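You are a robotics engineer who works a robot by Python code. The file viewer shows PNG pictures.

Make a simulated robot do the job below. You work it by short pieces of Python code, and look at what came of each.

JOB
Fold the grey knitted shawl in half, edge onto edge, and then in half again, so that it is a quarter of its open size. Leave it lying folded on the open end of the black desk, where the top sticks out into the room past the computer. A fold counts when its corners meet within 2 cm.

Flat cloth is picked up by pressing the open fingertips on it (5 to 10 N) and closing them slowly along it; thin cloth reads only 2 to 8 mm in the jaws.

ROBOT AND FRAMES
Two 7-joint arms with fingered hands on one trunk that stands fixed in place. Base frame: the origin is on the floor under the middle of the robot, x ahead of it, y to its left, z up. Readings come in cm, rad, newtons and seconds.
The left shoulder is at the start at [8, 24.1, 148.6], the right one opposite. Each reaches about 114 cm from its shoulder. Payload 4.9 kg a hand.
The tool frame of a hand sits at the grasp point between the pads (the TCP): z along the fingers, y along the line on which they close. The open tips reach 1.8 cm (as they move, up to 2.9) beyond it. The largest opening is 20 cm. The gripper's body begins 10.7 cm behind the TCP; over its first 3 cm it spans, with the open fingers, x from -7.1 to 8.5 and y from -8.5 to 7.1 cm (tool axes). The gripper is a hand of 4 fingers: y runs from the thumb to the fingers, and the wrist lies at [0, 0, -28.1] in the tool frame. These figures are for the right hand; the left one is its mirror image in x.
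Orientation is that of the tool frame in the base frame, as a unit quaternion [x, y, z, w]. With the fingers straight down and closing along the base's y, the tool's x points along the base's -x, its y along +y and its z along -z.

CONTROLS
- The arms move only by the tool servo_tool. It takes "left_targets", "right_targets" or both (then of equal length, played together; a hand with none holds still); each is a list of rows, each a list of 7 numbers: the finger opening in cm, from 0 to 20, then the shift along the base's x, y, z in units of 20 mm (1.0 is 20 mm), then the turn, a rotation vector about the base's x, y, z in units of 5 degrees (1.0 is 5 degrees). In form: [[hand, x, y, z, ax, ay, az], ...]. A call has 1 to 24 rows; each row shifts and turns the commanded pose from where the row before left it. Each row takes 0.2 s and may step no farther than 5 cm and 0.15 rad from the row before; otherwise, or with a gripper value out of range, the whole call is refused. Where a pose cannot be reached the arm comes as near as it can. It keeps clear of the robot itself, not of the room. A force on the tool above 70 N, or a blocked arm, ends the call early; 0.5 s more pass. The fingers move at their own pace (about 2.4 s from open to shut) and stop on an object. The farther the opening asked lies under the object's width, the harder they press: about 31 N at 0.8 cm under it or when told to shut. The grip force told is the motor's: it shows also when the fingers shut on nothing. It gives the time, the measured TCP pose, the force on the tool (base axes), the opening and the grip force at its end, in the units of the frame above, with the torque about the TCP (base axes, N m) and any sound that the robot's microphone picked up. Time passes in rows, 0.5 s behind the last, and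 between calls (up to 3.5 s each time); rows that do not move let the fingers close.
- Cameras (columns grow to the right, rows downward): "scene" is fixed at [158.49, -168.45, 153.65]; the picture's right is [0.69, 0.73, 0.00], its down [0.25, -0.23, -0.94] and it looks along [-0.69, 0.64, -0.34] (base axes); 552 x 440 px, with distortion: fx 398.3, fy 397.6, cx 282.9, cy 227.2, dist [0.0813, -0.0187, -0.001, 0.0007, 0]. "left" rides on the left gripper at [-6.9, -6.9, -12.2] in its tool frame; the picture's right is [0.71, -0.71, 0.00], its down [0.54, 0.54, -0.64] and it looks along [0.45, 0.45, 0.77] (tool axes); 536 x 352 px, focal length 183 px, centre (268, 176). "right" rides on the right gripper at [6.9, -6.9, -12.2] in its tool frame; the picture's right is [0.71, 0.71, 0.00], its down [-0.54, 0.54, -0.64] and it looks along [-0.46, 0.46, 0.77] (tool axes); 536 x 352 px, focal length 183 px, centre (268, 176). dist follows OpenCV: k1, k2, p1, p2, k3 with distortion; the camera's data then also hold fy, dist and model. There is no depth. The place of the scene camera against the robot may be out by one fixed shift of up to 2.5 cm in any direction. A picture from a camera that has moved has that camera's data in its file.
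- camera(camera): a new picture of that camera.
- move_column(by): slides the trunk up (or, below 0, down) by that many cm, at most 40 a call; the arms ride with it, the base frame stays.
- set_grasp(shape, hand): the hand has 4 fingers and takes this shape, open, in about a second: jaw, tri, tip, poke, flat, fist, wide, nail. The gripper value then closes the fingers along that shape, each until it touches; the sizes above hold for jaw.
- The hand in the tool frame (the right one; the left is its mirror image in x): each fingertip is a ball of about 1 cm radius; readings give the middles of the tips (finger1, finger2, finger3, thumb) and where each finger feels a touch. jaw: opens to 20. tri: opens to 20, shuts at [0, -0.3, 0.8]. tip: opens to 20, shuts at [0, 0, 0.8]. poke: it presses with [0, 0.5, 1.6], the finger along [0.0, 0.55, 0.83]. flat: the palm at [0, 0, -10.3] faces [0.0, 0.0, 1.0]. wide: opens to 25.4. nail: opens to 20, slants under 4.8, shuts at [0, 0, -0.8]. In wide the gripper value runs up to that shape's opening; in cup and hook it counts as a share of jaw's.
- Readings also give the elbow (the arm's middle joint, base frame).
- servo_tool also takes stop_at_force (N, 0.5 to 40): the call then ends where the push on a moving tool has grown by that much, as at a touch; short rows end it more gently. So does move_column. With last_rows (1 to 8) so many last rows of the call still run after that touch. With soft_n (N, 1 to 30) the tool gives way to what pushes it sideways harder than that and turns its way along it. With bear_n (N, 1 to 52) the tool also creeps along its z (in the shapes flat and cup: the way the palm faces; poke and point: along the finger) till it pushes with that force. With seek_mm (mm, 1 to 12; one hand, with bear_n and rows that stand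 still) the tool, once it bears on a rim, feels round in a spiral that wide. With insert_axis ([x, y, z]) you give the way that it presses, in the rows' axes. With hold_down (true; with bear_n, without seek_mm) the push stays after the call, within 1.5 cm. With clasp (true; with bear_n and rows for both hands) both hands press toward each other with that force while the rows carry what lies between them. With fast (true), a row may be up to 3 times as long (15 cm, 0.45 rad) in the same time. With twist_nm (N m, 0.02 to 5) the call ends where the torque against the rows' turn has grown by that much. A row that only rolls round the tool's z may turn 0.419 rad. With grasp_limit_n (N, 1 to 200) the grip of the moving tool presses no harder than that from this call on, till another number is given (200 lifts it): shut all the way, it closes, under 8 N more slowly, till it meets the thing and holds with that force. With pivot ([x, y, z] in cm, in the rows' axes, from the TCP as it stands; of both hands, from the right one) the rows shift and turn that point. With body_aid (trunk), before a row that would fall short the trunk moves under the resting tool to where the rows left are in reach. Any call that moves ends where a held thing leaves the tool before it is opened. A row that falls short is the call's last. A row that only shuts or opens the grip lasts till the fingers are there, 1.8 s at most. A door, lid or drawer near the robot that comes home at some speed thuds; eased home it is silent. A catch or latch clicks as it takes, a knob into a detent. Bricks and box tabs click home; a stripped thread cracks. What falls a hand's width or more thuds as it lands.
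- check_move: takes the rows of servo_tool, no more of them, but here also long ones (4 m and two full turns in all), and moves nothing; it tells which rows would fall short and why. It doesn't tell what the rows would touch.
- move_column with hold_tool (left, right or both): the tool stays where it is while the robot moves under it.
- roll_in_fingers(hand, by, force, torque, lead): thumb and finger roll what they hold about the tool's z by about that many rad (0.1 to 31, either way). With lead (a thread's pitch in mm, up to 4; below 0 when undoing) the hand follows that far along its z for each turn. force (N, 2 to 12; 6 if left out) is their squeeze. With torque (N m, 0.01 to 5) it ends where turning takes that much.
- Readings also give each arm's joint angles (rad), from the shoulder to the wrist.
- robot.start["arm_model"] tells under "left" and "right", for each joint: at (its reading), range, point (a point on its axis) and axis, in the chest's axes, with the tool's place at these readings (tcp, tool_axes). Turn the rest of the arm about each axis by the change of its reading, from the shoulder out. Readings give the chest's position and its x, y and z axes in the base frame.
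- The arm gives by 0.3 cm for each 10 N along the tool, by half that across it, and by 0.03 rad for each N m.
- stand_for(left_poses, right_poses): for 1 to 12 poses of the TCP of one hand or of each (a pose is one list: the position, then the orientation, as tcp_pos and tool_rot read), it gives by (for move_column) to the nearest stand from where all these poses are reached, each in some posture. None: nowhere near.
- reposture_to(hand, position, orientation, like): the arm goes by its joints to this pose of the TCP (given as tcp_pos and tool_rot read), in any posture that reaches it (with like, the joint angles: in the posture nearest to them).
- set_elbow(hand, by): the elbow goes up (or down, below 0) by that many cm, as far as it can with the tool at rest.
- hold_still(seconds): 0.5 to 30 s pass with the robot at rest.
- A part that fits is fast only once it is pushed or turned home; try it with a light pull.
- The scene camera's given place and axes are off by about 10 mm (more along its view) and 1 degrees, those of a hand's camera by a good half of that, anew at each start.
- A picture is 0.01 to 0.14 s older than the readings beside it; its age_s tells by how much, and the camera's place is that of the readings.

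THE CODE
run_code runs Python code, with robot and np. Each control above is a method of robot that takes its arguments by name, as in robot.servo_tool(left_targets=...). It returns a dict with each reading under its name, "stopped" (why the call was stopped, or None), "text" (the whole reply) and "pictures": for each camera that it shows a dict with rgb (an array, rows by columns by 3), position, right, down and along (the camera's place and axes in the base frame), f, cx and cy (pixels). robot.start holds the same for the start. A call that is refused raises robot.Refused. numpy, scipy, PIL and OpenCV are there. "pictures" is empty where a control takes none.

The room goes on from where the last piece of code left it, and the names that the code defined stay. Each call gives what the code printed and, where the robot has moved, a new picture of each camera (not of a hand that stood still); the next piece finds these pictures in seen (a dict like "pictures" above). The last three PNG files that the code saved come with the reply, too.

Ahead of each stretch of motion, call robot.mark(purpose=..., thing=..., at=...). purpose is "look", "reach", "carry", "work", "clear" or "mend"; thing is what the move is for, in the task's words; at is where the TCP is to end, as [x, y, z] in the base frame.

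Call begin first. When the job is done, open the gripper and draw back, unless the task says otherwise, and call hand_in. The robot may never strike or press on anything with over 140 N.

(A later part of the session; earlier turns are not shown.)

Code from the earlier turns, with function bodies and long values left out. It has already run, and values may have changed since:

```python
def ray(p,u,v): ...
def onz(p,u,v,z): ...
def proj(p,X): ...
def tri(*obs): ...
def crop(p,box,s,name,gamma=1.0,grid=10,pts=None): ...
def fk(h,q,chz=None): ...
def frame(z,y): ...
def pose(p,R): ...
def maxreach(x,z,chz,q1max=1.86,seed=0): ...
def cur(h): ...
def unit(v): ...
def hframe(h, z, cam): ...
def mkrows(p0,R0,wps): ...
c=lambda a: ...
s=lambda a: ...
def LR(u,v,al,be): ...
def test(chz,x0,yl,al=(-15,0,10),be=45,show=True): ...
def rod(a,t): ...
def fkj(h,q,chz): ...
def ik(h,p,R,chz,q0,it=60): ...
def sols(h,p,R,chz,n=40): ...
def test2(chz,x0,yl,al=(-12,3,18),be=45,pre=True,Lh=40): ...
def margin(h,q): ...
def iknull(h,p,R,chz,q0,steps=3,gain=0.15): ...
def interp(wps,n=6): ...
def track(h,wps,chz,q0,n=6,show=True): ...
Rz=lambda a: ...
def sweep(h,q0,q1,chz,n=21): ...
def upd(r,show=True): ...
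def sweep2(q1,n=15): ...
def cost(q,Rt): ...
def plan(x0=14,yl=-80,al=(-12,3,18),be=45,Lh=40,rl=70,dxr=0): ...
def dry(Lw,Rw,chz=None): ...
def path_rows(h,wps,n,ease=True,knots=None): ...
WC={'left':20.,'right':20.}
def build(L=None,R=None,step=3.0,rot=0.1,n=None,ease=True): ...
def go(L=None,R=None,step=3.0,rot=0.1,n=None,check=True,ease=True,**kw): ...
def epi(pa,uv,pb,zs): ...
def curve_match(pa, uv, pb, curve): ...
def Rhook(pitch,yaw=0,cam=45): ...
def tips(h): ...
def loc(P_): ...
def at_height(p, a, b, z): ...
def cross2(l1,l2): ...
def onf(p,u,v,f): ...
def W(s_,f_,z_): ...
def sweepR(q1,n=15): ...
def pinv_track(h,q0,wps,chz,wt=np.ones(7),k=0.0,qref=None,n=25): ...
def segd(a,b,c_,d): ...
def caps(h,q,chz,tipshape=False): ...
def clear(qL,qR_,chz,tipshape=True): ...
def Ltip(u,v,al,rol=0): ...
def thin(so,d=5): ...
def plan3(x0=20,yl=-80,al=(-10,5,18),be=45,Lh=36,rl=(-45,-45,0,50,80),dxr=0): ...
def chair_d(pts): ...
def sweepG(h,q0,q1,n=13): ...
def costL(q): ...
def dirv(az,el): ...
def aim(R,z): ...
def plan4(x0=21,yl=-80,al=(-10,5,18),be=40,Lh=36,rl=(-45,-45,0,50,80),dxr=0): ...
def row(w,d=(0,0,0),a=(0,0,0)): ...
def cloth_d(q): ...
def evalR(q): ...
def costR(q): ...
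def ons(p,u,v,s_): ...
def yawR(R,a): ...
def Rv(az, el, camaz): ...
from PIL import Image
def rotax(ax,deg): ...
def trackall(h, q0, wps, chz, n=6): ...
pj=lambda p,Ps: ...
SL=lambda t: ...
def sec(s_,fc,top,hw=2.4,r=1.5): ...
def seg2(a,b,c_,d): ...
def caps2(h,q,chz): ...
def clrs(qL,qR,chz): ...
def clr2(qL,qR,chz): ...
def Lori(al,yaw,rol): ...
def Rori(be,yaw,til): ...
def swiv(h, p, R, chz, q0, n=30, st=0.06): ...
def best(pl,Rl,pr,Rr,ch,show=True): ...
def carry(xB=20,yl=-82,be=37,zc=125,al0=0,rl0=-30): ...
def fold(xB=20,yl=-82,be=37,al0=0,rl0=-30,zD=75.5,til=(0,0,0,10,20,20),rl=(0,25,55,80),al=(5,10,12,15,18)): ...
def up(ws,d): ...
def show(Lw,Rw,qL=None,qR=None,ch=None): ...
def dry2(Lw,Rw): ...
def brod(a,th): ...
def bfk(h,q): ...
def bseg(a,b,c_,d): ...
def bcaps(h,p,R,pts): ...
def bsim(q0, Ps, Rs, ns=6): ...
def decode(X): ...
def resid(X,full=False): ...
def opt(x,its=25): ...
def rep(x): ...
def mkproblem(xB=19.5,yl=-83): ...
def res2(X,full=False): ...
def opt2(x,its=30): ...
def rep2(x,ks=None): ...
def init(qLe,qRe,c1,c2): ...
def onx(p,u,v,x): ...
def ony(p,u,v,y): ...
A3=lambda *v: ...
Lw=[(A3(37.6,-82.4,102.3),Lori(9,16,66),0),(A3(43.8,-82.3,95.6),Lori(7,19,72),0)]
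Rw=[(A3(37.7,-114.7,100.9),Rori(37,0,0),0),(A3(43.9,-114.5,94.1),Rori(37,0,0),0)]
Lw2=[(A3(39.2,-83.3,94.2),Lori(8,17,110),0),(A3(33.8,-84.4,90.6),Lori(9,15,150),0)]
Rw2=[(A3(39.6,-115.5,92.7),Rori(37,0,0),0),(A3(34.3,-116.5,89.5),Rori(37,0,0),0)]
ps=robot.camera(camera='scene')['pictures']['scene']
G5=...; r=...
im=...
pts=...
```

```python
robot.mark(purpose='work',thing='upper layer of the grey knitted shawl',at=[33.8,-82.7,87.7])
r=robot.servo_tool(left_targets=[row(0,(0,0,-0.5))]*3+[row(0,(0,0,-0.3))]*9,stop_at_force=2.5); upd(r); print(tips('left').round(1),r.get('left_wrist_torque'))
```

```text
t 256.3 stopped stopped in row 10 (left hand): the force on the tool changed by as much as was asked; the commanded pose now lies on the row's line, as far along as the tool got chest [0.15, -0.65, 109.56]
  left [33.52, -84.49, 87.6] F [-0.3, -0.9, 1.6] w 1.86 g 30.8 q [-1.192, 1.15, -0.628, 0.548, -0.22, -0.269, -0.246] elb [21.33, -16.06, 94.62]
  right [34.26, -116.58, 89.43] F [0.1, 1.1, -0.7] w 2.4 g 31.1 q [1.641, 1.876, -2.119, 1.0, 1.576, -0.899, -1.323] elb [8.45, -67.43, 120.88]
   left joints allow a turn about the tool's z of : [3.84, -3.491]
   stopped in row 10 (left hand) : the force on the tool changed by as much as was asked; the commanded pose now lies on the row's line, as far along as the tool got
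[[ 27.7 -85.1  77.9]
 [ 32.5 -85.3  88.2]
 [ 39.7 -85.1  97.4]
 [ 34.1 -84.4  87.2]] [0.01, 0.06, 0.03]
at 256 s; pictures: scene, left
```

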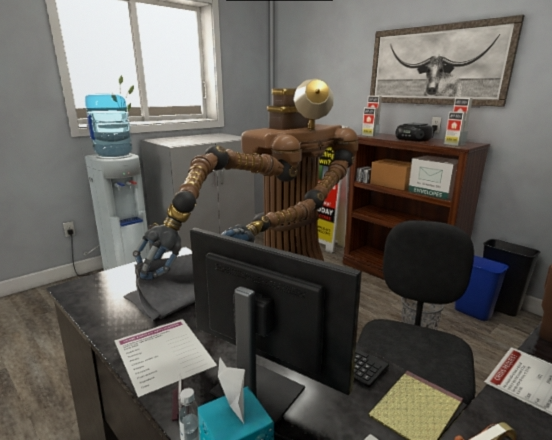

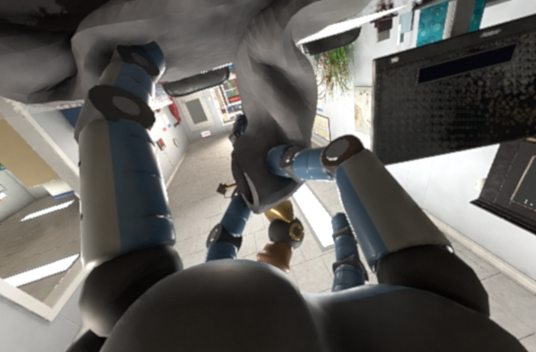

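```python
G6={c_:robot.camera(camera=c_)['pictures'][c_] for c_ in ('scene','right','left')}
r=robot.servo_tool(left_targets=[row(0,(0,0.15,-0.1))]+[row(0,(0,0.275,0))]*6,right_targets=[row(0,(0,0.3,0))]*7); upd(r); print(tips('left').round(1))
G7={c_:robot.camera(camera=c_)['pictures'][c_] for c_ in ('scene','right','left')}
crop(G7['scene'],(115,280,185,330),14,'/tmp/c.png',0.6,5)
crop(G6['left'],(0,0,330,130),3,'/tmp/a.png',0.6,20); crop(G7['left'],(0,0,330,130),3,'/tmp/b.png',0.6,20)
def side(p,z=76.8,vs=(3,25,50,75,90)):
    g=p['rgb'].astype(float).mean(2); o=[]
    for v in vs:
        u0=int(pj(p,[A3(onz(p,310,v,z)[0],-122.5,z)])[0,0]); prof=g[v-1:v+2,u0:u0+40].mean(0); d=np.diff(prof); k=d.argmax() 
        o.append(onz(p,u0+k+.5,v,z).round(1))
    return o
print(side(G6['right'],vs=(3,25,50,65))); print(side(G7['right'],vs=(3,25,50,65)))
```

```text
t 261.3 stopped None chest [0.15, -0.63, 109.56]
  left [33.82, -82.5, 87.52] F [-0.2, -1.8, 1.3] w 1.86 g 31.0 q [-1.124, 1.073, -0.661, 0.733, -0.178, -0.354, -0.286] elb [23.48, -14.14, 91.3]
  right [34.29, -114.45, 89.38] F [-0.3, 0.5, -0.7] w 2.4 g 30.8 q [1.676, 1.911, -2.119, 1.11, 1.539, -0.895, -1.239] elb [7.11, -67.21, 122.32]
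   left joints allow a turn about the tool's z of : [4.538, -4.363]
   right joints allow a turn about the tool's z of : [4.189, -1.745]
[[ 28.  -83.3  77.8]
 [ 32.8 -83.3  88.1]
 [ 39.9 -83.1  97.3]
 [ 34.4 -82.4  87.1]]
[array([  23.1, -120.4,   76.8]), array([  24.7, -120.3,   76.8]), array([  26.9, -120.1,   76.8]), array([  28.3, -119.9,   76.8])]
[array([  23. , -119.3,   76.8]), array([  24.7, -119.1,   76.8]), array([  26.9, -119. ,   76.8]), array([  28.4, -119. ,   76.8])]
at 262 s; pictures: scene, right, left, c.png, a.png, b.png
```

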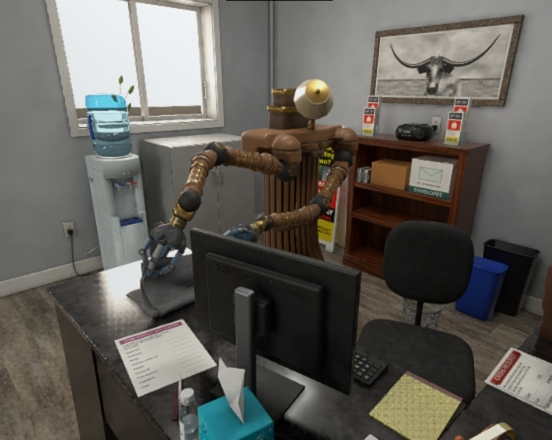

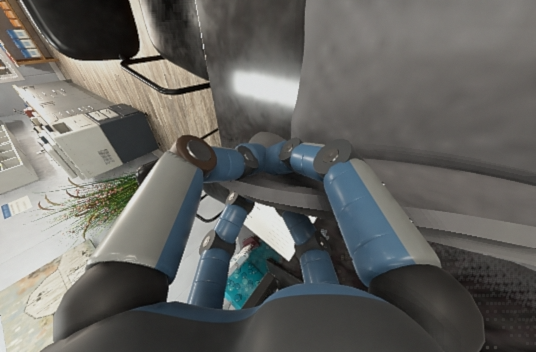

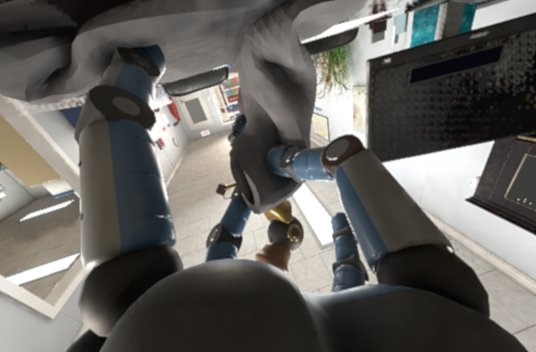

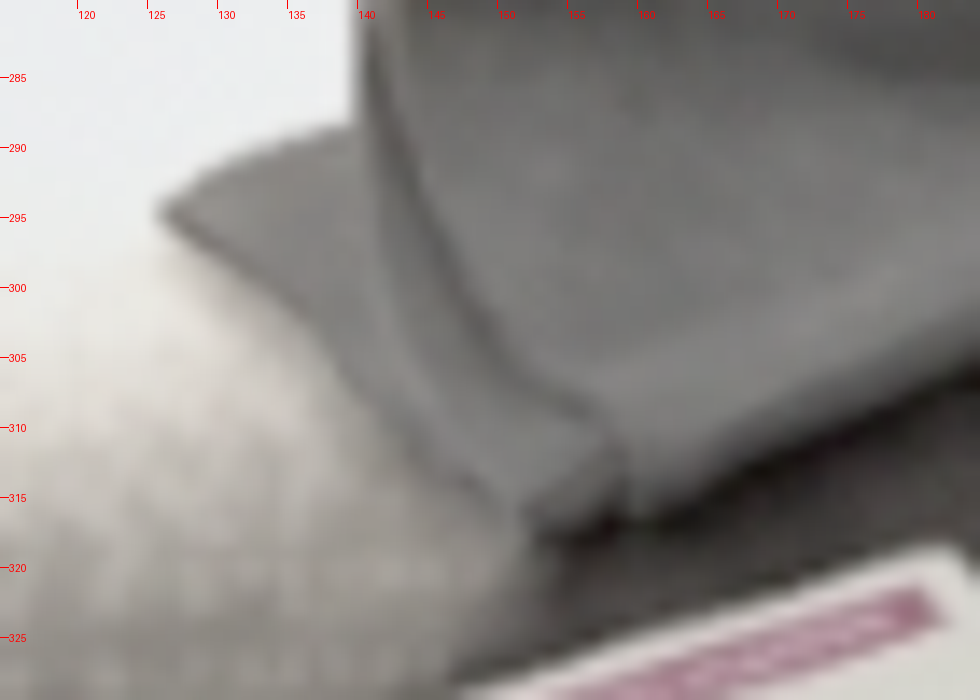

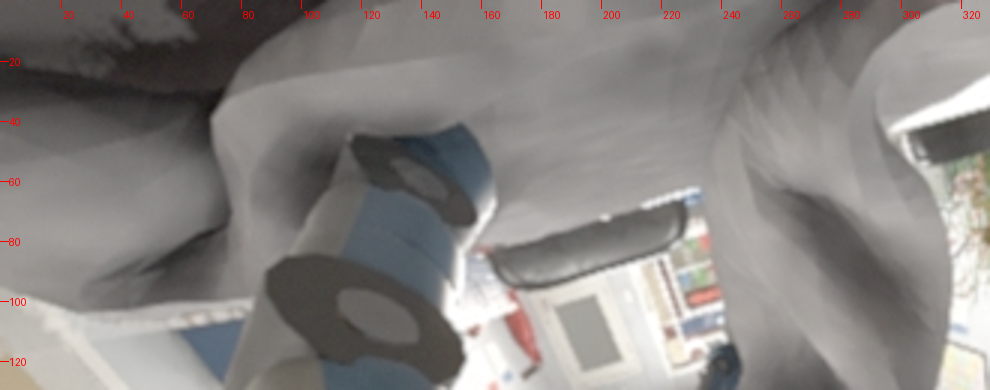

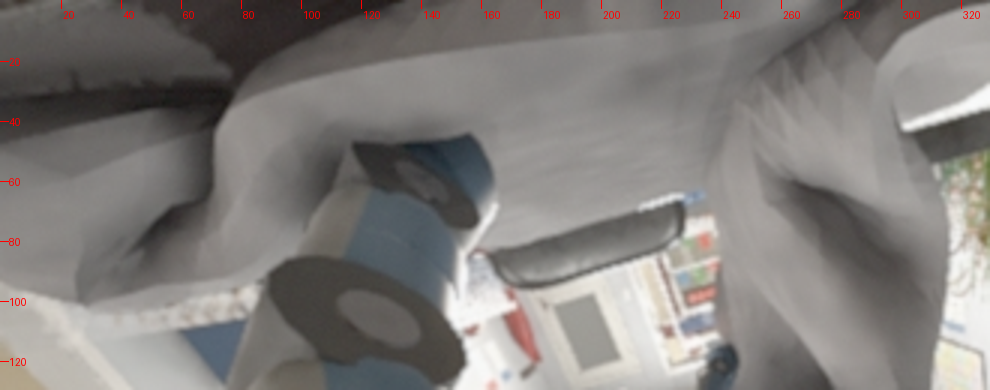

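```python
for g,uvs in ((G6,[(5,23),(40,29),(70,31),(85,17),(110,5)]),(G7,[(5,42),(45,36),(73,36),(90,21),(130,3)])):
    print([onz(g['left'],u,v,76.0).round(1) for u,v in uvs], g['left']['position'])
def avg(cam,n=4):
    ps_=[robot.camera(camera=cam)['pictures'][cam] for _ in range(n)]; p=dict(ps_[0]); p['rgb']=np.mean([q['rgb'].astype(float) for q in ps_],0).astype(np.uint8); return p
pb=avg('scene'); pb['rgb']=np.clip((pb['rgb']-20.)*1.7,0,255).astype(np.uint8); crop(pb,(120,285,168,325),22,'/tmp/c.png',1,2)
pa=avg('right',3); pa['rgb']=np.clip((pa['rgb']-30.)*2,0,255).astype(np.uint8); crop(pa,(260,0,360,140),7,'/tmp/a.png',1,10)
```

```text
[array([ 25.1, -82. ,  76. ]), array([ 25.3, -83.3,  76. ]), array([ 25.9, -84.4,  76. ]), array([ 27.4, -83.3,  76. ]), array([ 28.8, -82.8,  76. ])] [ 32.58 -70.75  80.1 ]
[array([ 23.5, -81.8,  76. ]), array([ 24.9, -82.3,  76. ]), array([ 25.6, -83.2,  76. ]), array([ 27.4, -82. ,  76. ]), array([ 29.7, -81.2,  76. ])] [ 32.61 -68.89  80.06]
at 263 s; pictures: c.png, a.png
```

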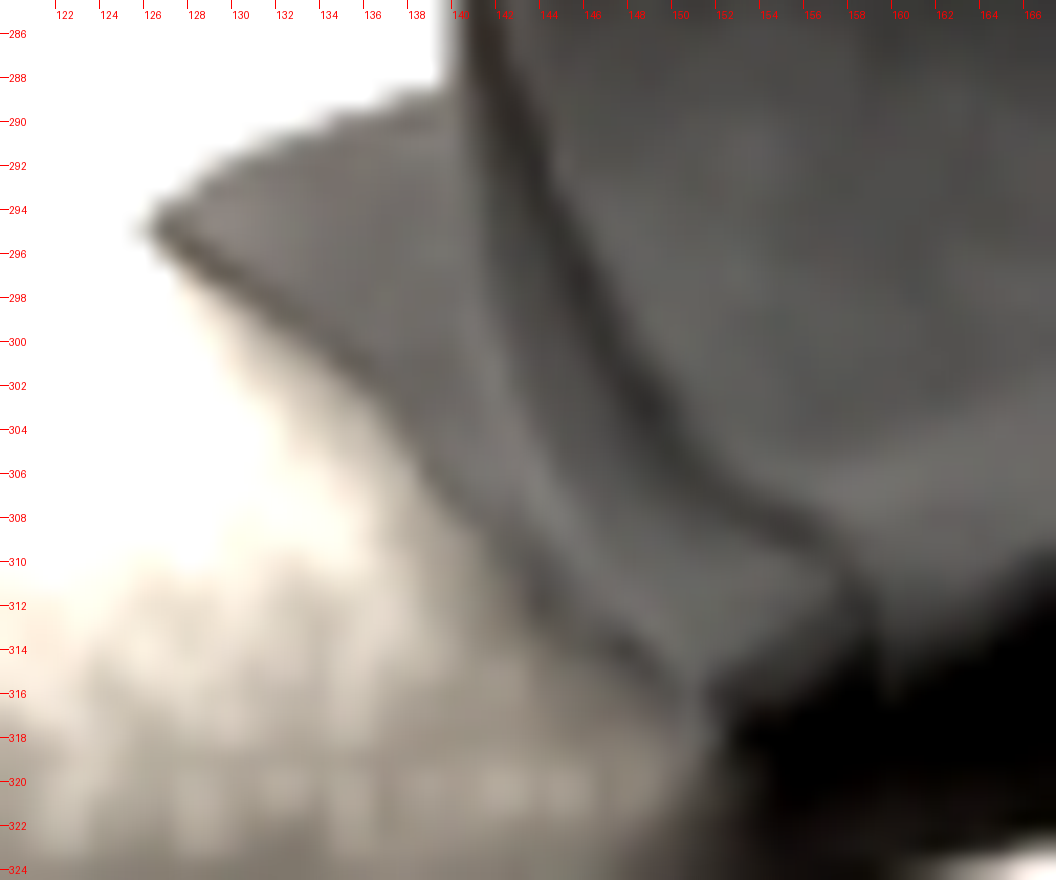

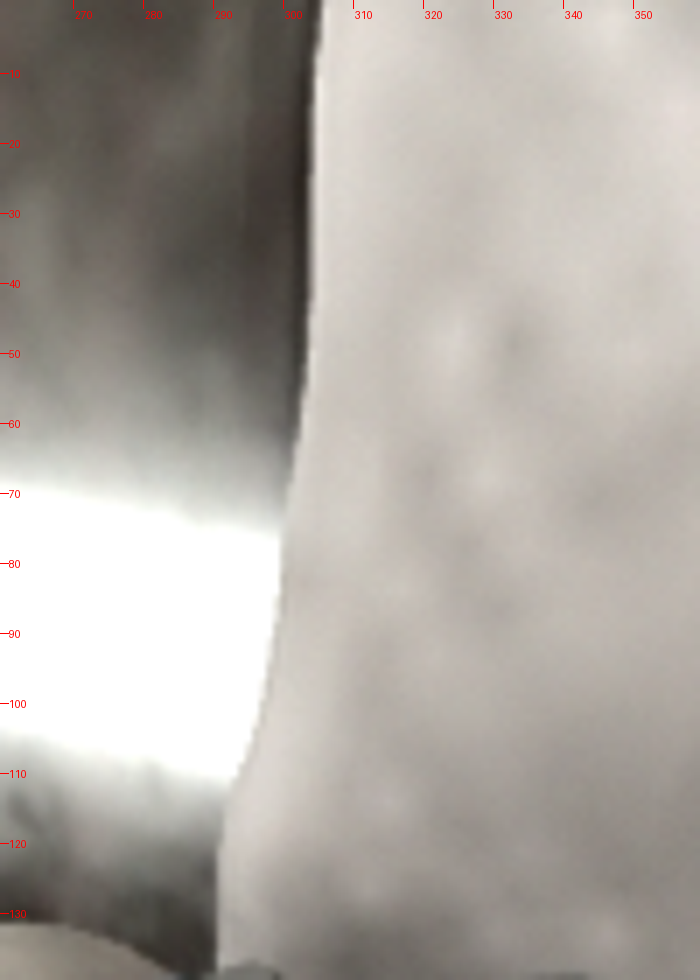

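```python
r=robot.servo_tool(left_targets=[row(0,(0,0.2,0))]*3+[row(0),row(0,(0,0,0.6)),row(0,(0,0,1.0))],right_targets=[row(0,(0,0.2,0))]*3+[row(0)]*3); upd(r)
pr=robot.camera(camera='right')['pictures']['right']; print(side(pr,vs=(3,25,50,65)))
Lw=[(A3(32.3,-82.3,89.8),Lori(12,14,128),0),(A3(29.3,-82.7,86.5),Lori(17,13,98),0)]
Rw=[(A3(32.6,-114.2,88.2),Rori(37,0,2),0),(A3(29.8,-114.6,85.2),Rori(37,0,4),0)]
robot.mark(purpose='work',thing='grey knitted shawl',at=[26.8,-114.8,81])
r=go(L=Lw,R=Rw,n=12)
G8={c_:robot.camera(camera=c_)['pictures'][c_] for c_ in ('scene','right','left')}
crop(G8['scene'],(110,240,200,330),11,'/tmp/c.png',0.6,5); crop(G8['right'],(180,0,536,260),3,'/tmp/a.png',0.7,20); crop(G8['left'],(0,0,536,352),2,'/tmp/b.png',0.6,20)
```

```text
t 265.1 stopped None chest [0.15, -0.64, 109.56]
  left [33.63, -81.91, 89.18] F [0.0, -1.3, -0.4] w 1.86 g 30.9 q [-1.093, 1.066, -0.689, 0.812, -0.122, -0.408, -0.326] elb [24.45, -13.26, 90.83]
  right [34.21, -113.81, 89.45] F [-0.1, 0.5, -0.2] w 2.39 g 31.4 q [1.684, 1.922, -2.119, 1.141, 1.531, -0.895, -1.216] elb [6.39, -67.12, 122.97]
   left joints allow a turn about the tool's z of : [4.538, -4.189]
   right joints allow a turn about the tool's z of : [4.189, -1.745]
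[array([  22.9, -118.9,   76.8]), array([  24.6, -118.7,   76.8]), array([  26.8, -118.4,   76.8]), array([  28.3, -118.6,   76.8])]
t 269.0 stopped None chest [0.15, -0.6, 109.76]
  left [29.4, -82.78, 86.46] F [0.0, -1.2, 0.4] w 1.86 g 31.2 q [-1.265, 1.045, -0.337, 0.759, -0.021, -0.513, 0.182] elb [18.94, -15.03, 90.84]
  right [30.01, -114.52, 85.18] F [1.0, 0.2, 0.2] w 2.39 g 31.2 q [1.775, 1.881, -2.136, 1.197, 1.494, -0.77, -1.18] elb [2.63, -66.97, 121.18]
   left joints allow a turn about the tool's z of : [4.887, -3.491]
   right joints allow a turn about the tool's z of : [4.189, -1.745]
at 269 s; pictures: scene, right, left, c.png, a.png, b.png
```

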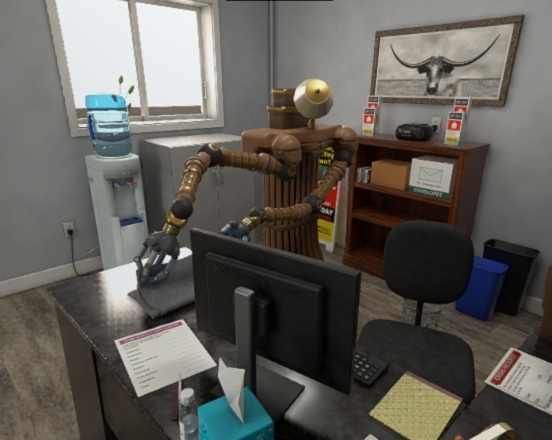

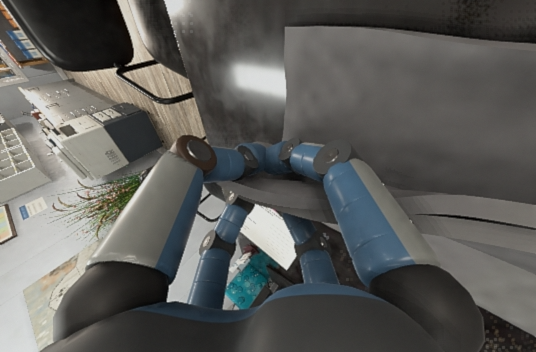

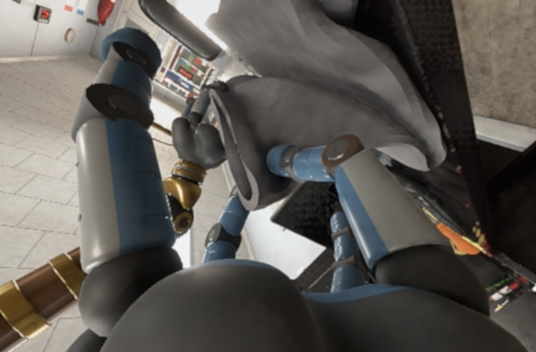

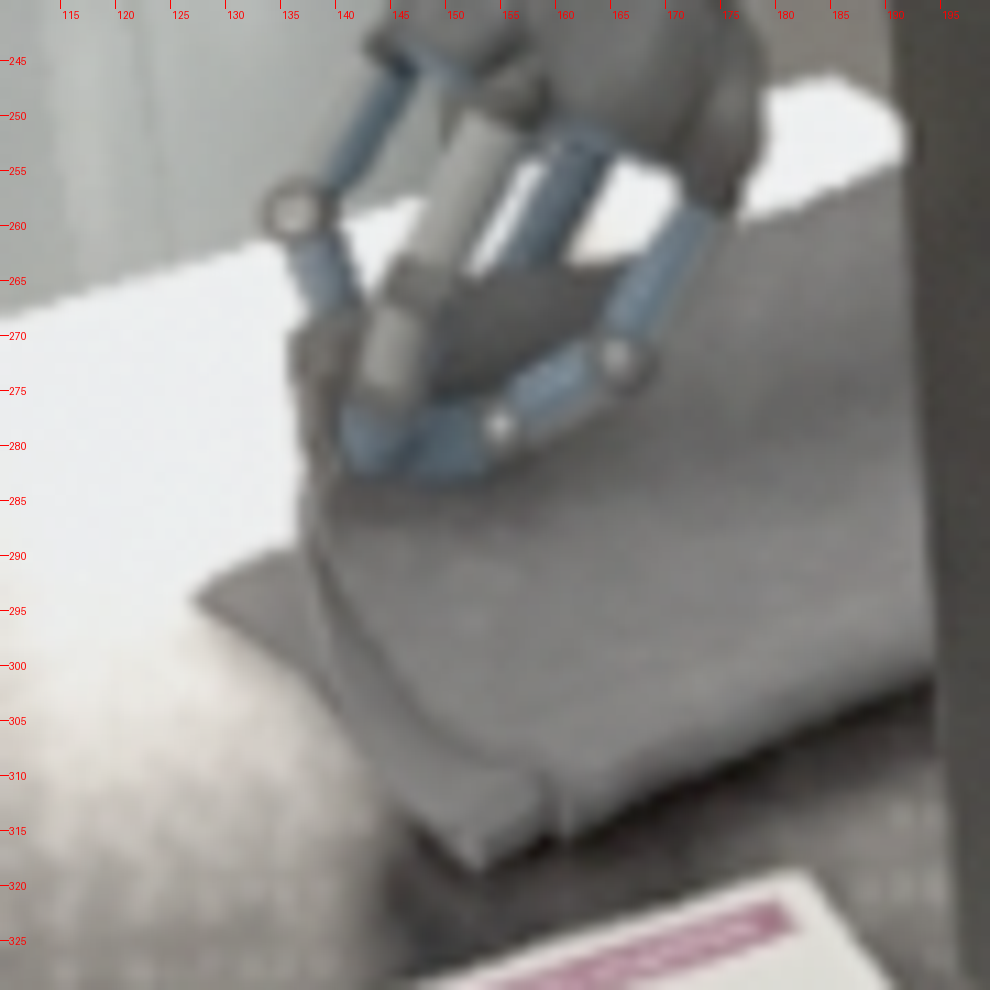

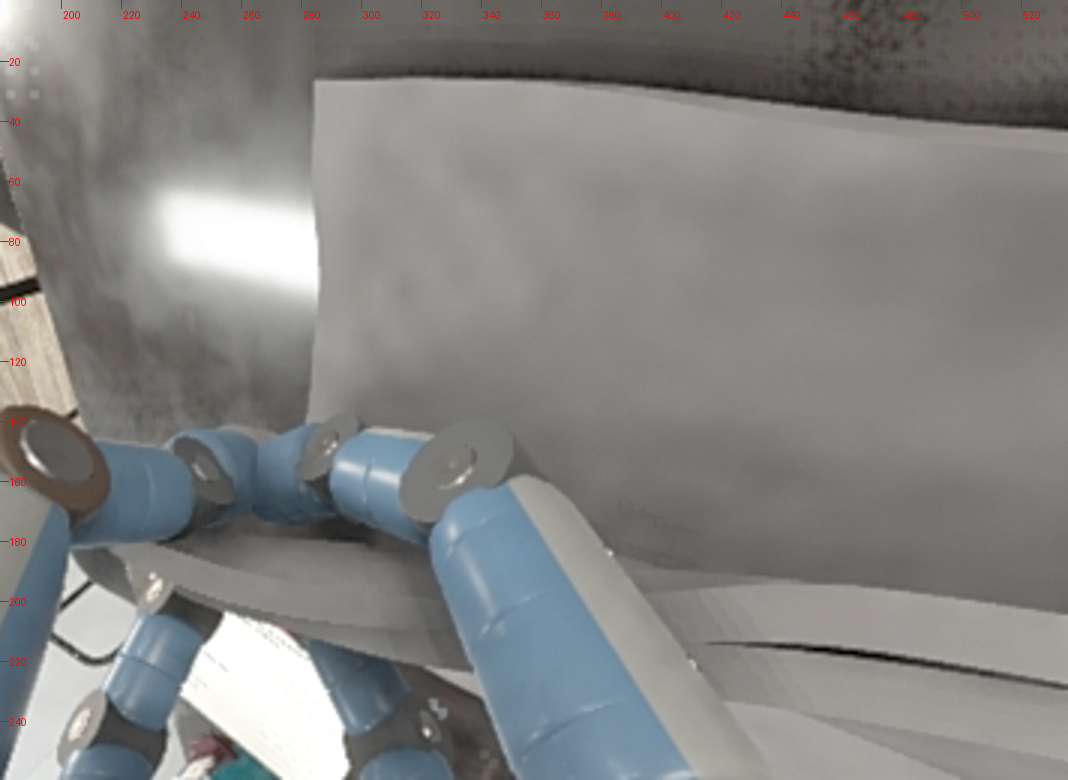

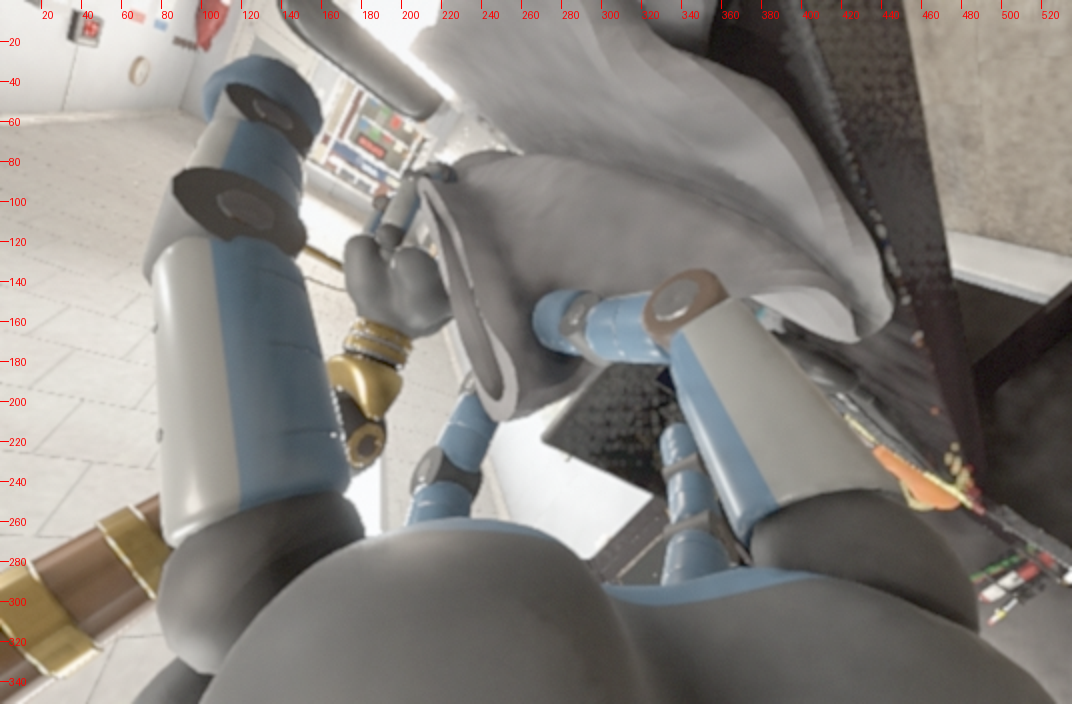

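```python
import inspect
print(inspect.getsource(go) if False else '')
for h in ('left','right'):
    p,R=cur(h); print(h,np.round(p,2)); print(np.round(R,3)); print(tips(h))
print(WC)
from PIL import Image
G9={c:robot.camera(camera=c)['pictures'][c] for c in ('scene','left','right')}
for c in G9:
    im=Image.fromarray(G9[c]['rgb']); im=im.resize((im.width*2,im.height*2),Image.LANCZOS); im.save(f'g9_{c}.png')
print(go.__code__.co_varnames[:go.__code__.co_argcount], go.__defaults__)
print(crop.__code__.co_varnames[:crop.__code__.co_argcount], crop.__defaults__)
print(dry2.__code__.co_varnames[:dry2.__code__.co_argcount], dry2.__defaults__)
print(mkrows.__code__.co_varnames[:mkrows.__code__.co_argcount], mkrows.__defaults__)
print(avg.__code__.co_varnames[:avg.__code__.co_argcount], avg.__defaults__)
```

```text
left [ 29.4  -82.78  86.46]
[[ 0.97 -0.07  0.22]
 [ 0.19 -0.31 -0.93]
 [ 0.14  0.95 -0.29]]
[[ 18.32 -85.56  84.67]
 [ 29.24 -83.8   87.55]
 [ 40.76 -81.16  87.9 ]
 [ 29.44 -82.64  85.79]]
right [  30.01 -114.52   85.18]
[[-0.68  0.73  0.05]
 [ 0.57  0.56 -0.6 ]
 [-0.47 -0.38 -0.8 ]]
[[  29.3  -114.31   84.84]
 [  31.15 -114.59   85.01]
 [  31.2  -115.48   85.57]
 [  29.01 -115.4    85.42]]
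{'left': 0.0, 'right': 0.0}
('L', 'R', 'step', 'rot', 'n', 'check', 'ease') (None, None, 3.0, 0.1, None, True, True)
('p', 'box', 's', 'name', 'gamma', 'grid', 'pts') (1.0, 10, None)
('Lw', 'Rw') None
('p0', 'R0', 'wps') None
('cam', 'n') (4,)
at 269 s; pictures: g9_scene.png, g9_left.png, g9_right.png
```

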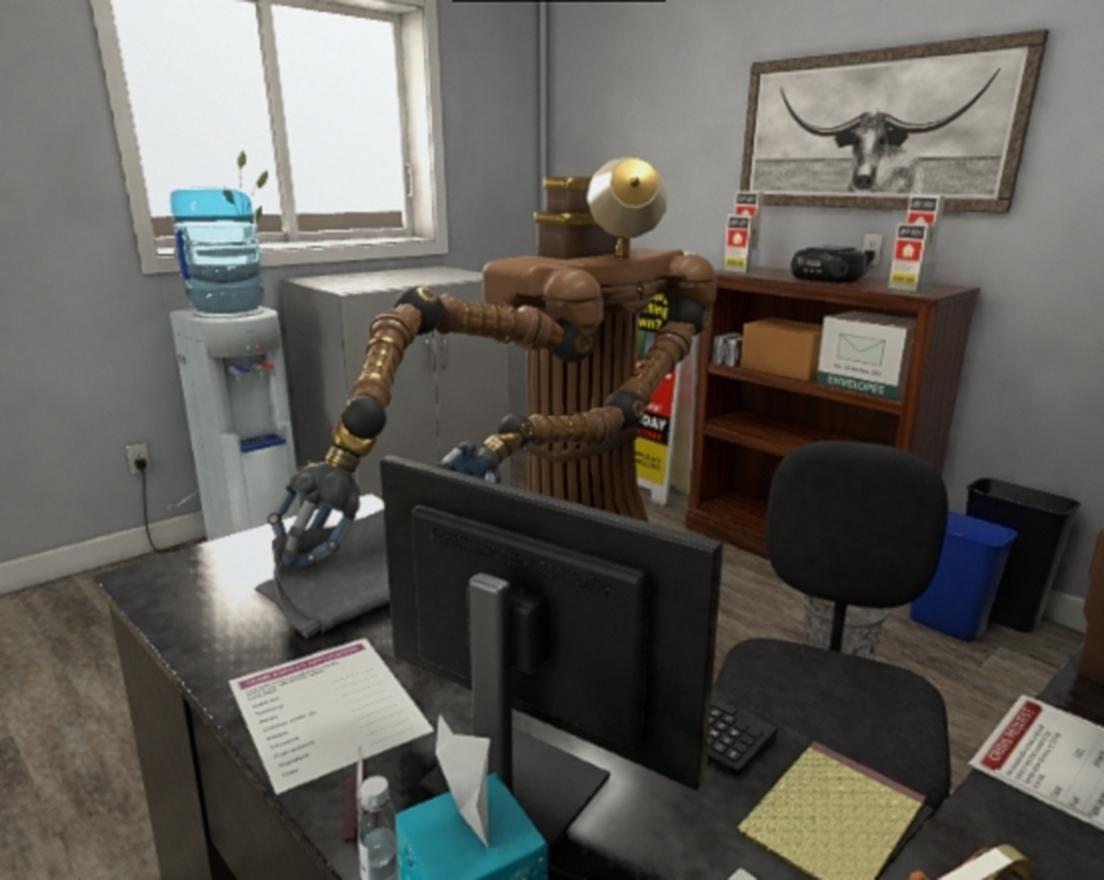

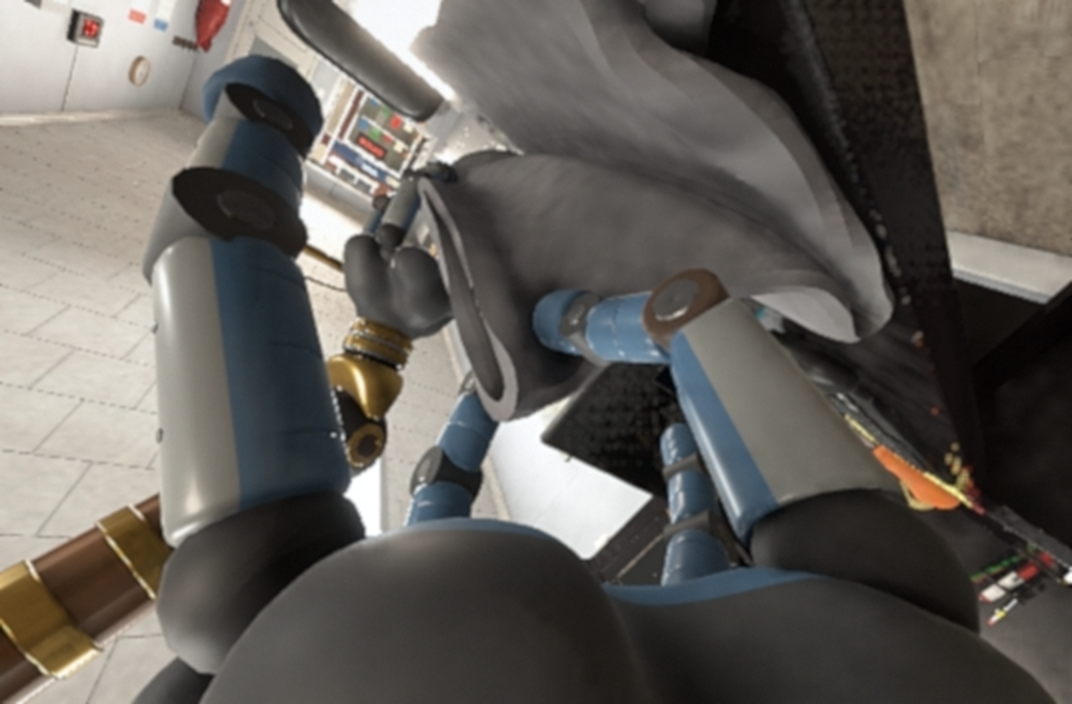

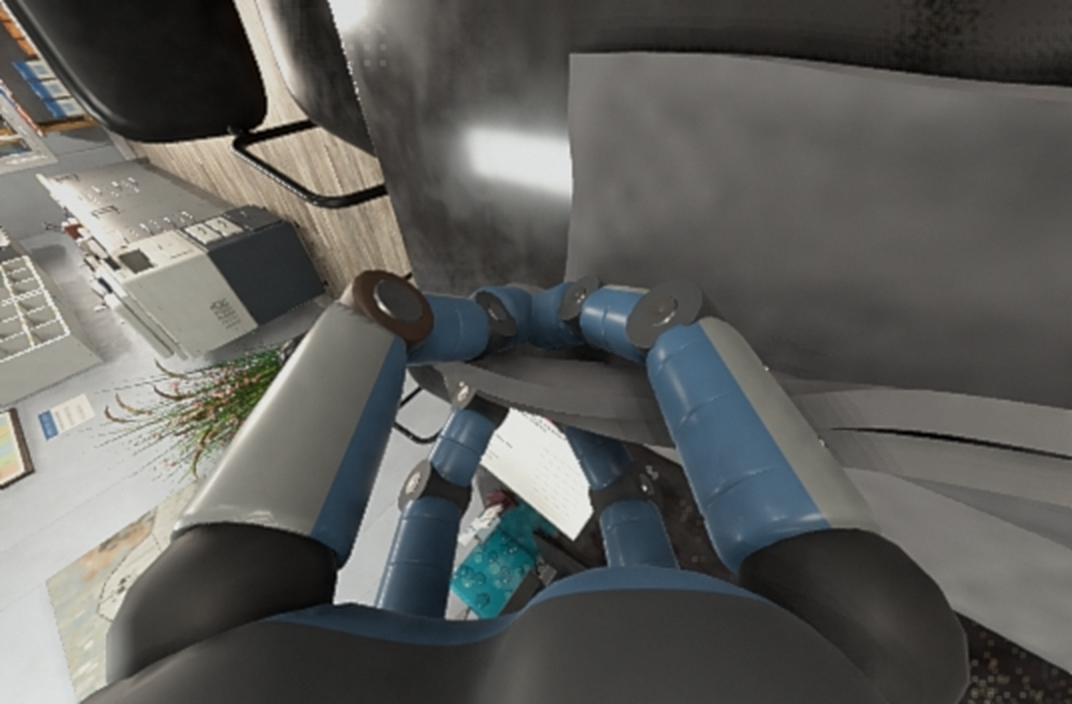

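```python
Lw=[(A3(25.9,-83,82.4),Lori(20,10,90),0.0)]
Rw=[(A3(27.1,-114.8,80.8),Rori(37,0,15),0.0)]
print(dry2(Lw,Rw))
robot.mark(purpose="work",thing="grey knitted shawl (second fold: lay top edge on bottom edge)",at=[27.1,-114.8,80.8])
r=go(L=Lw,R=Rw,n=7)
print(r['text'][:1800])
```

```text
Traceback (most recent call last):
  File "code154", line 2, in <module>
    Lw=[(A3(25.9,-83,82.4),Lori(20,10,90),0.0)]
                           ~~~~^^^^^^^^^^
  File "code123", line 19, in Lori
    def Lori(al,yaw,rol): return rotax(Z,yaw)@Ltip(-Y,-Z,al,rol)
                                              ~~~~^^^^^^^^^^^^^^
  File "code31", line 12, in Ltip
    def Ltip(u,v,al,rol=0): return LR(u,v,al,45)[0]@Rz(45+rol)
                                   ~~^^^^^^^^^^^
  File "code7", line 22, in LR
    return hframe('left',u*c(al)+v*s(al),-v*c(al)+u*s(al)),hframe('right',v*c(be)+u*s(be),u*c(be)-v*s(be))
                           ~^^^^
TypeError: 'str' object is not callable
at 269 s; pictures: none, as the robot has not moved
```

```python
print(s, s(30))
c=lambda a: np.cos(np.radians(a))
print(np.round(Lori(17,13,98),3)); print(np.round(cur('left')[1],3))
print(np.round(Rori(37,0,4),3)); print(np.round(cur('right')[1],3))
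Lw=[(A3(25.9,-83,82.4),Lori(20,10,90),0.0)]
Rw=[(A3(27.1,-114.8,80.8),Rori(37,0,15),0.0)]
print(dry2(Lw,Rw))
```

```text
<function <lambda> at 0x7f3c07243420> 0.49999999999999994
[[ 0.97 -0.07  0.21]
 [ 0.18 -0.31 -0.93]
 [ 0.13  0.95 -0.29]]
[[ 0.97 -0.07  0.22]
 [ 0.19 -0.31 -0.93]
 [ 0.14  0.95 -0.29]]
[[-0.68  0.73  0.06]
 [ 0.56  0.56 -0.6 ]
 [-0.47 -0.38 -0.8 ]]
[[-0.68  0.73  0.05]
 [ 0.57  0.56 -0.6 ]
 [-0.47 -0.38 -0.8 ]]
every row is in reach
at 269 s; pictures: scene
```

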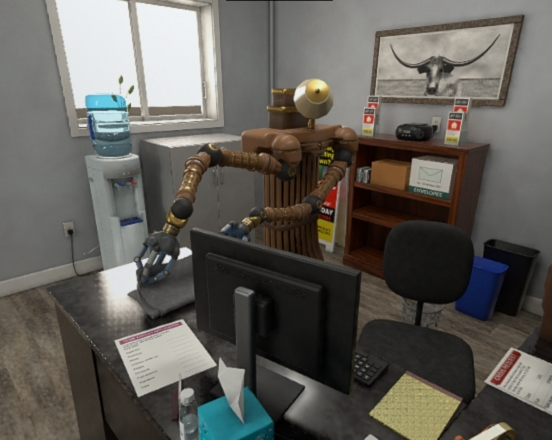

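```python
robot.mark(purpose="work",thing="grey knitted shawl (second fold: lay top edge on bottom edge)",at=[27.1,-114.8,80.8])
r=go(L=Lw,R=Rw,n=7)
print(r['text'][:2500])
G10={k:avg(k,3) for k in ('scene','left','right')}
crop(G10['scene'],(105,245,205,335),9,'s10.png',gamma=0.7)
for k in ('left','right'):
    im=Image.fromarray(np.asarray(G10[k]['rgb']).astype(np.uint8)); im=im.resize((im.width*2,im.height*2),Image.LANCZOS); im.save(f'g10_{k}.png')
```

```text
t 271.1 stopped None chest [0.15, -0.58, 109.57]
  left [25.83, -83.0, 82.47] F [0.7, 0.0, -0.7] w 1.85 g 30.9 q [-1.304, 1.035, -0.305, 0.716, 0.054, -0.511, 0.222] elb [17.45, -15.29, 90.08]
  right [26.88, -114.91, 80.78] F [0.6, 0.8, 0.7] w 2.39 g 31.1 q [1.866, 1.859, -2.213, 1.25, 1.553, -0.499, -1.133] elb [-1.37, -66.59, 119.79]
   left joints allow a turn about the tool's z of : [4.538, -3.84]
   right joints allow a turn about the tool's z of : [4.189, -1.745]
t: 271.1
left_tcp_pos: [25.83, -83.0, 82.47]
left_tool_rot: [0.818, 0.072, 0.05, 0.569]
left_ft_force: [0.7, 0.0, -0.7]
left_wrist_torque: [0.02, -0.04, 0.01]
left_gripper_width: 1.85
left_finger_force: 30.9
left_shape: tip
left_fingertips: [[-11.54, -0.03, 0.67], [-0.2, 1.36, 0.6], [11.55, 0.04, 0.58], [-0.03, -0.68, 0.07]]
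left_joint angles: [-1.304, 1.035, -0.305, 0.716, 0.054, -0.511, 0.222]
left_elbow: [17.45, -15.29, 90.08]
right_tcp_pos: [26.88, -114.91, 80.78]
right_tool_rot: [0.4, 0.851, -0.245, 0.237]
right_ft_force: [0.6, 0.8, 0.7]
right_wrist_torque: [0.06, 0.04, -0.02]
right_gripper_width: 2.39
right_finger_force: 31.1
right_shape: jaw
right_fingertips: [[0.76, -0.28, 0.11], [-0.71, 0.99, 0.18], [-1.53, 0.18, 0.33], [0.06, -1.32, 0.28]]
right_joint angles: [1.866, 1.859, -2.213, 1.25, 1.553, -0.499, -1.133]
right_elbow: [-1.37, -66.59, 119.79]
left joints allow a turn about the tool's z of: [4.538, -3.84]
right joints allow a turn about the tool's z of: [4.189, -1.745]
trunk travel left (down, up): [-11.4, 72.6]
chest position: [0.15, -0.58, 109.57]
chest axes: [[1.0, 0.0001, -0.0011], [-0.0001, 1.0, 0.006], [0.0011, -0.006, 1.0]]
at 272 s; pictures: scene, right, left, s10.png, g10_left.png, g10_right.png
```

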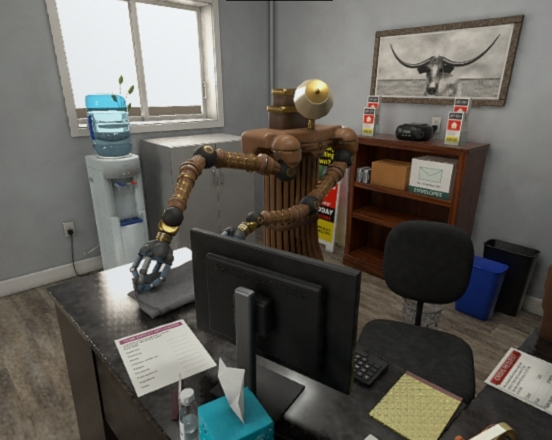

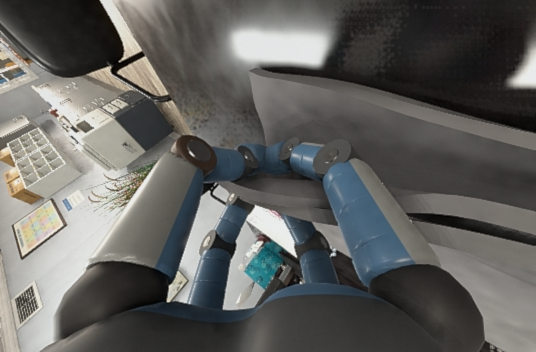

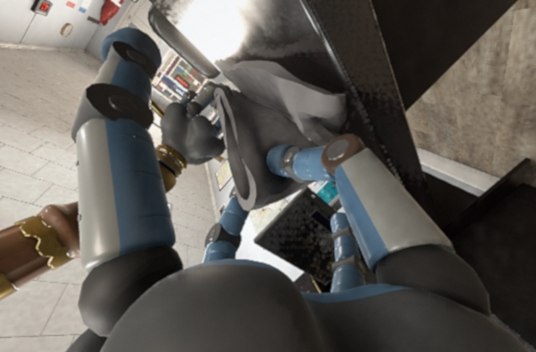

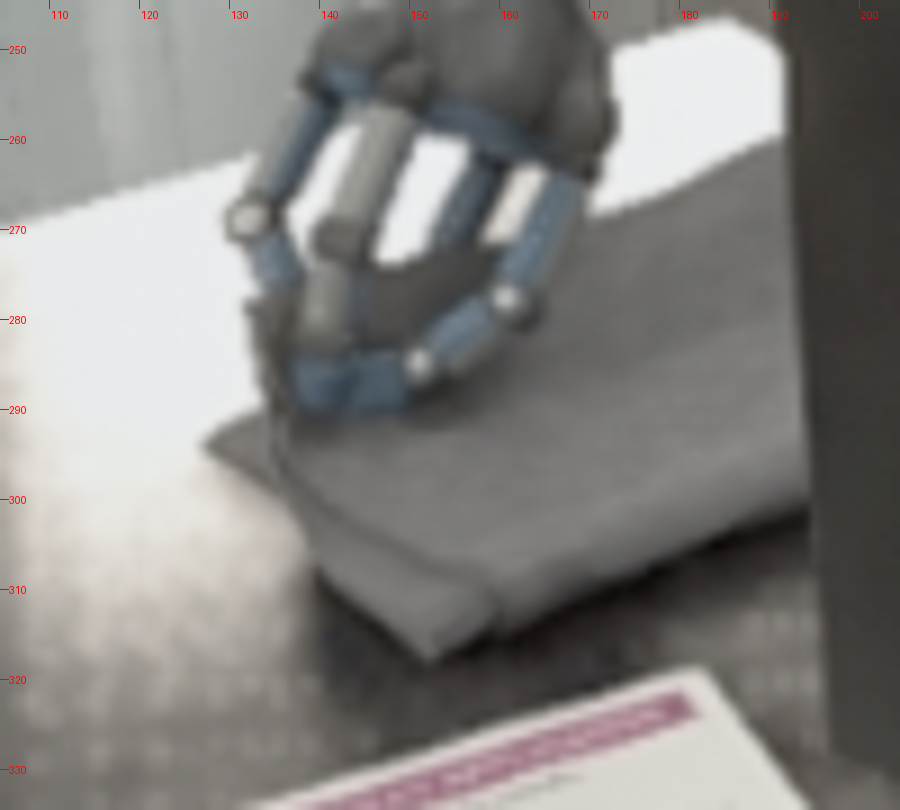

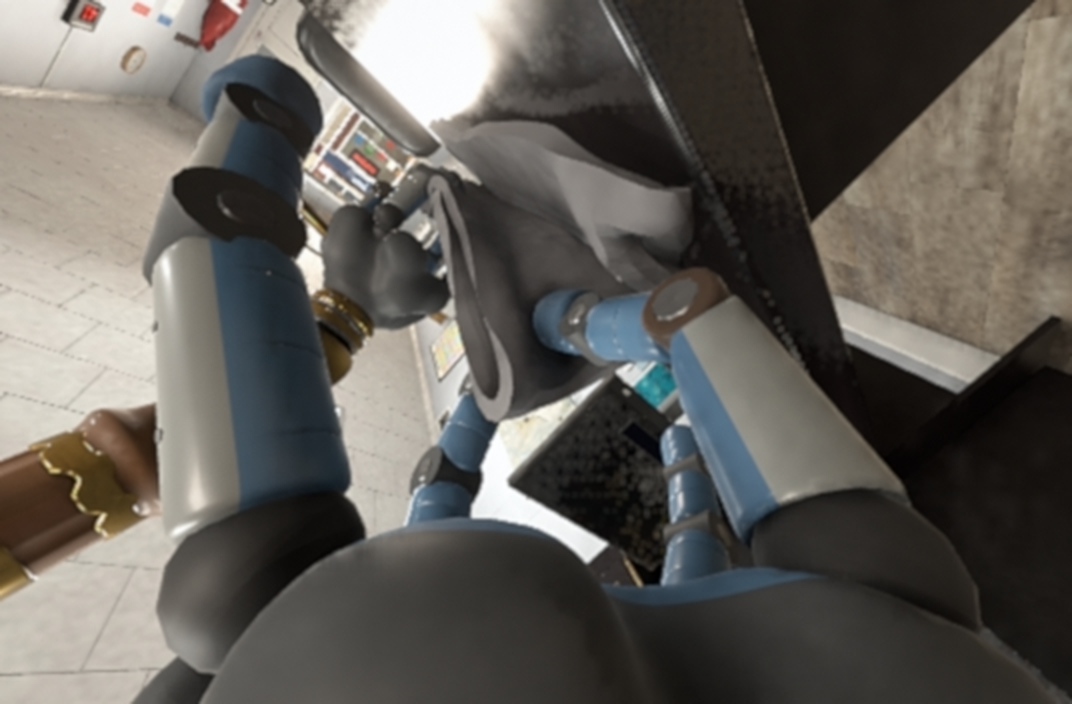

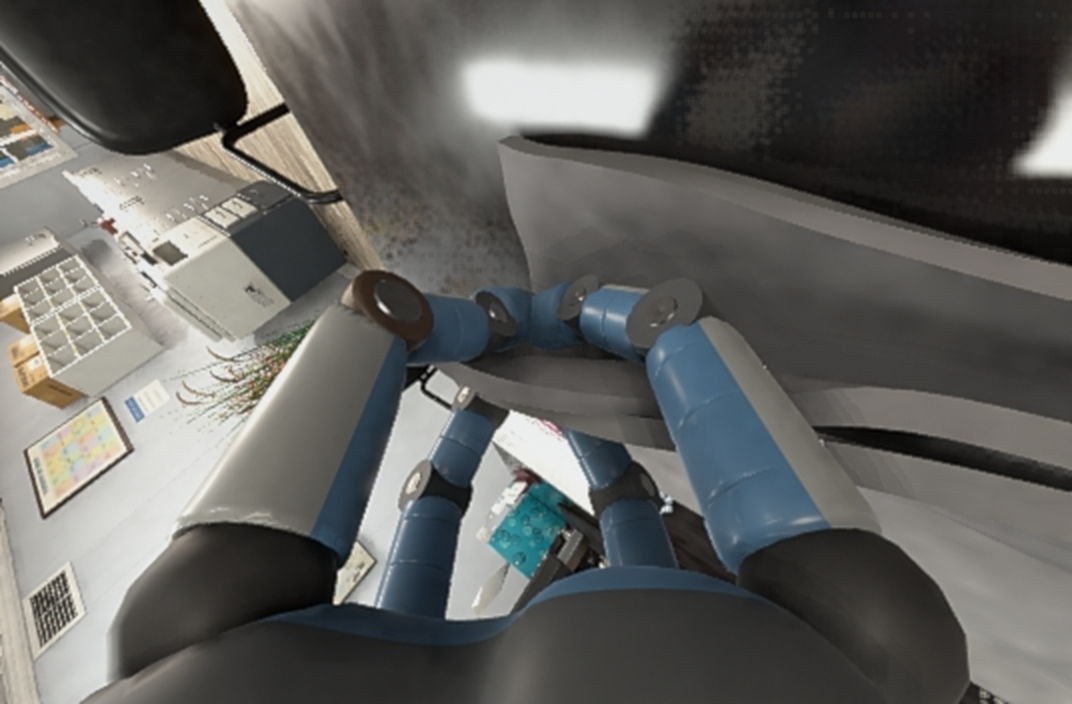

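```python
Gr=avg('right',8); Gl=avg('left',8)
crop(Gr,(235,50,385,150),7,'r10.png',gamma=0.55)
crop(Gl,(200,40,380,220),6,'l10.png',gamma=0.7)
crop(Gr,(380,80,536,260),6,'r10b.png',gamma=0.55)
print('B2',np.round(onz(Gr,249.5,70.5,77.3),1), np.round(onz(Gr,258,67.5,76.4),1))
for uv in [(300,80),(350,86),(400,104),(450,125),(500,140),(534,149)]:
    print(uv,np.round(onz(Gr,*uv,77.3),1))
print(np.round(tri((Gr,249.5,70.5),(G8['right'],284.5,27))[0] if isinstance(tri((Gr,249.5,70.5),(G8['right'],284.5,27)),tuple) else tri((Gr,249.5,70.5),(G8['right'],284.5,27)),2))
```

```text
B2 [  20.5 -118.    77.3] [  20.7 -118.    76.4]
(300, 80) [  20.6 -113.7   77.3]
(350, 86) [  20.5 -110.6   77.3]
(400, 104) [  21.  -107.9   77.3]
(450, 125) [  21.6 -105.6   77.3]
(500, 140) [  21.8 -103.8   77.3]
(534, 149) [  21.9 -102.7   77.3]
[  20.99 -118.93   76.45]
at 272 s; pictures: r10.png, l10.png, r10b.png
```

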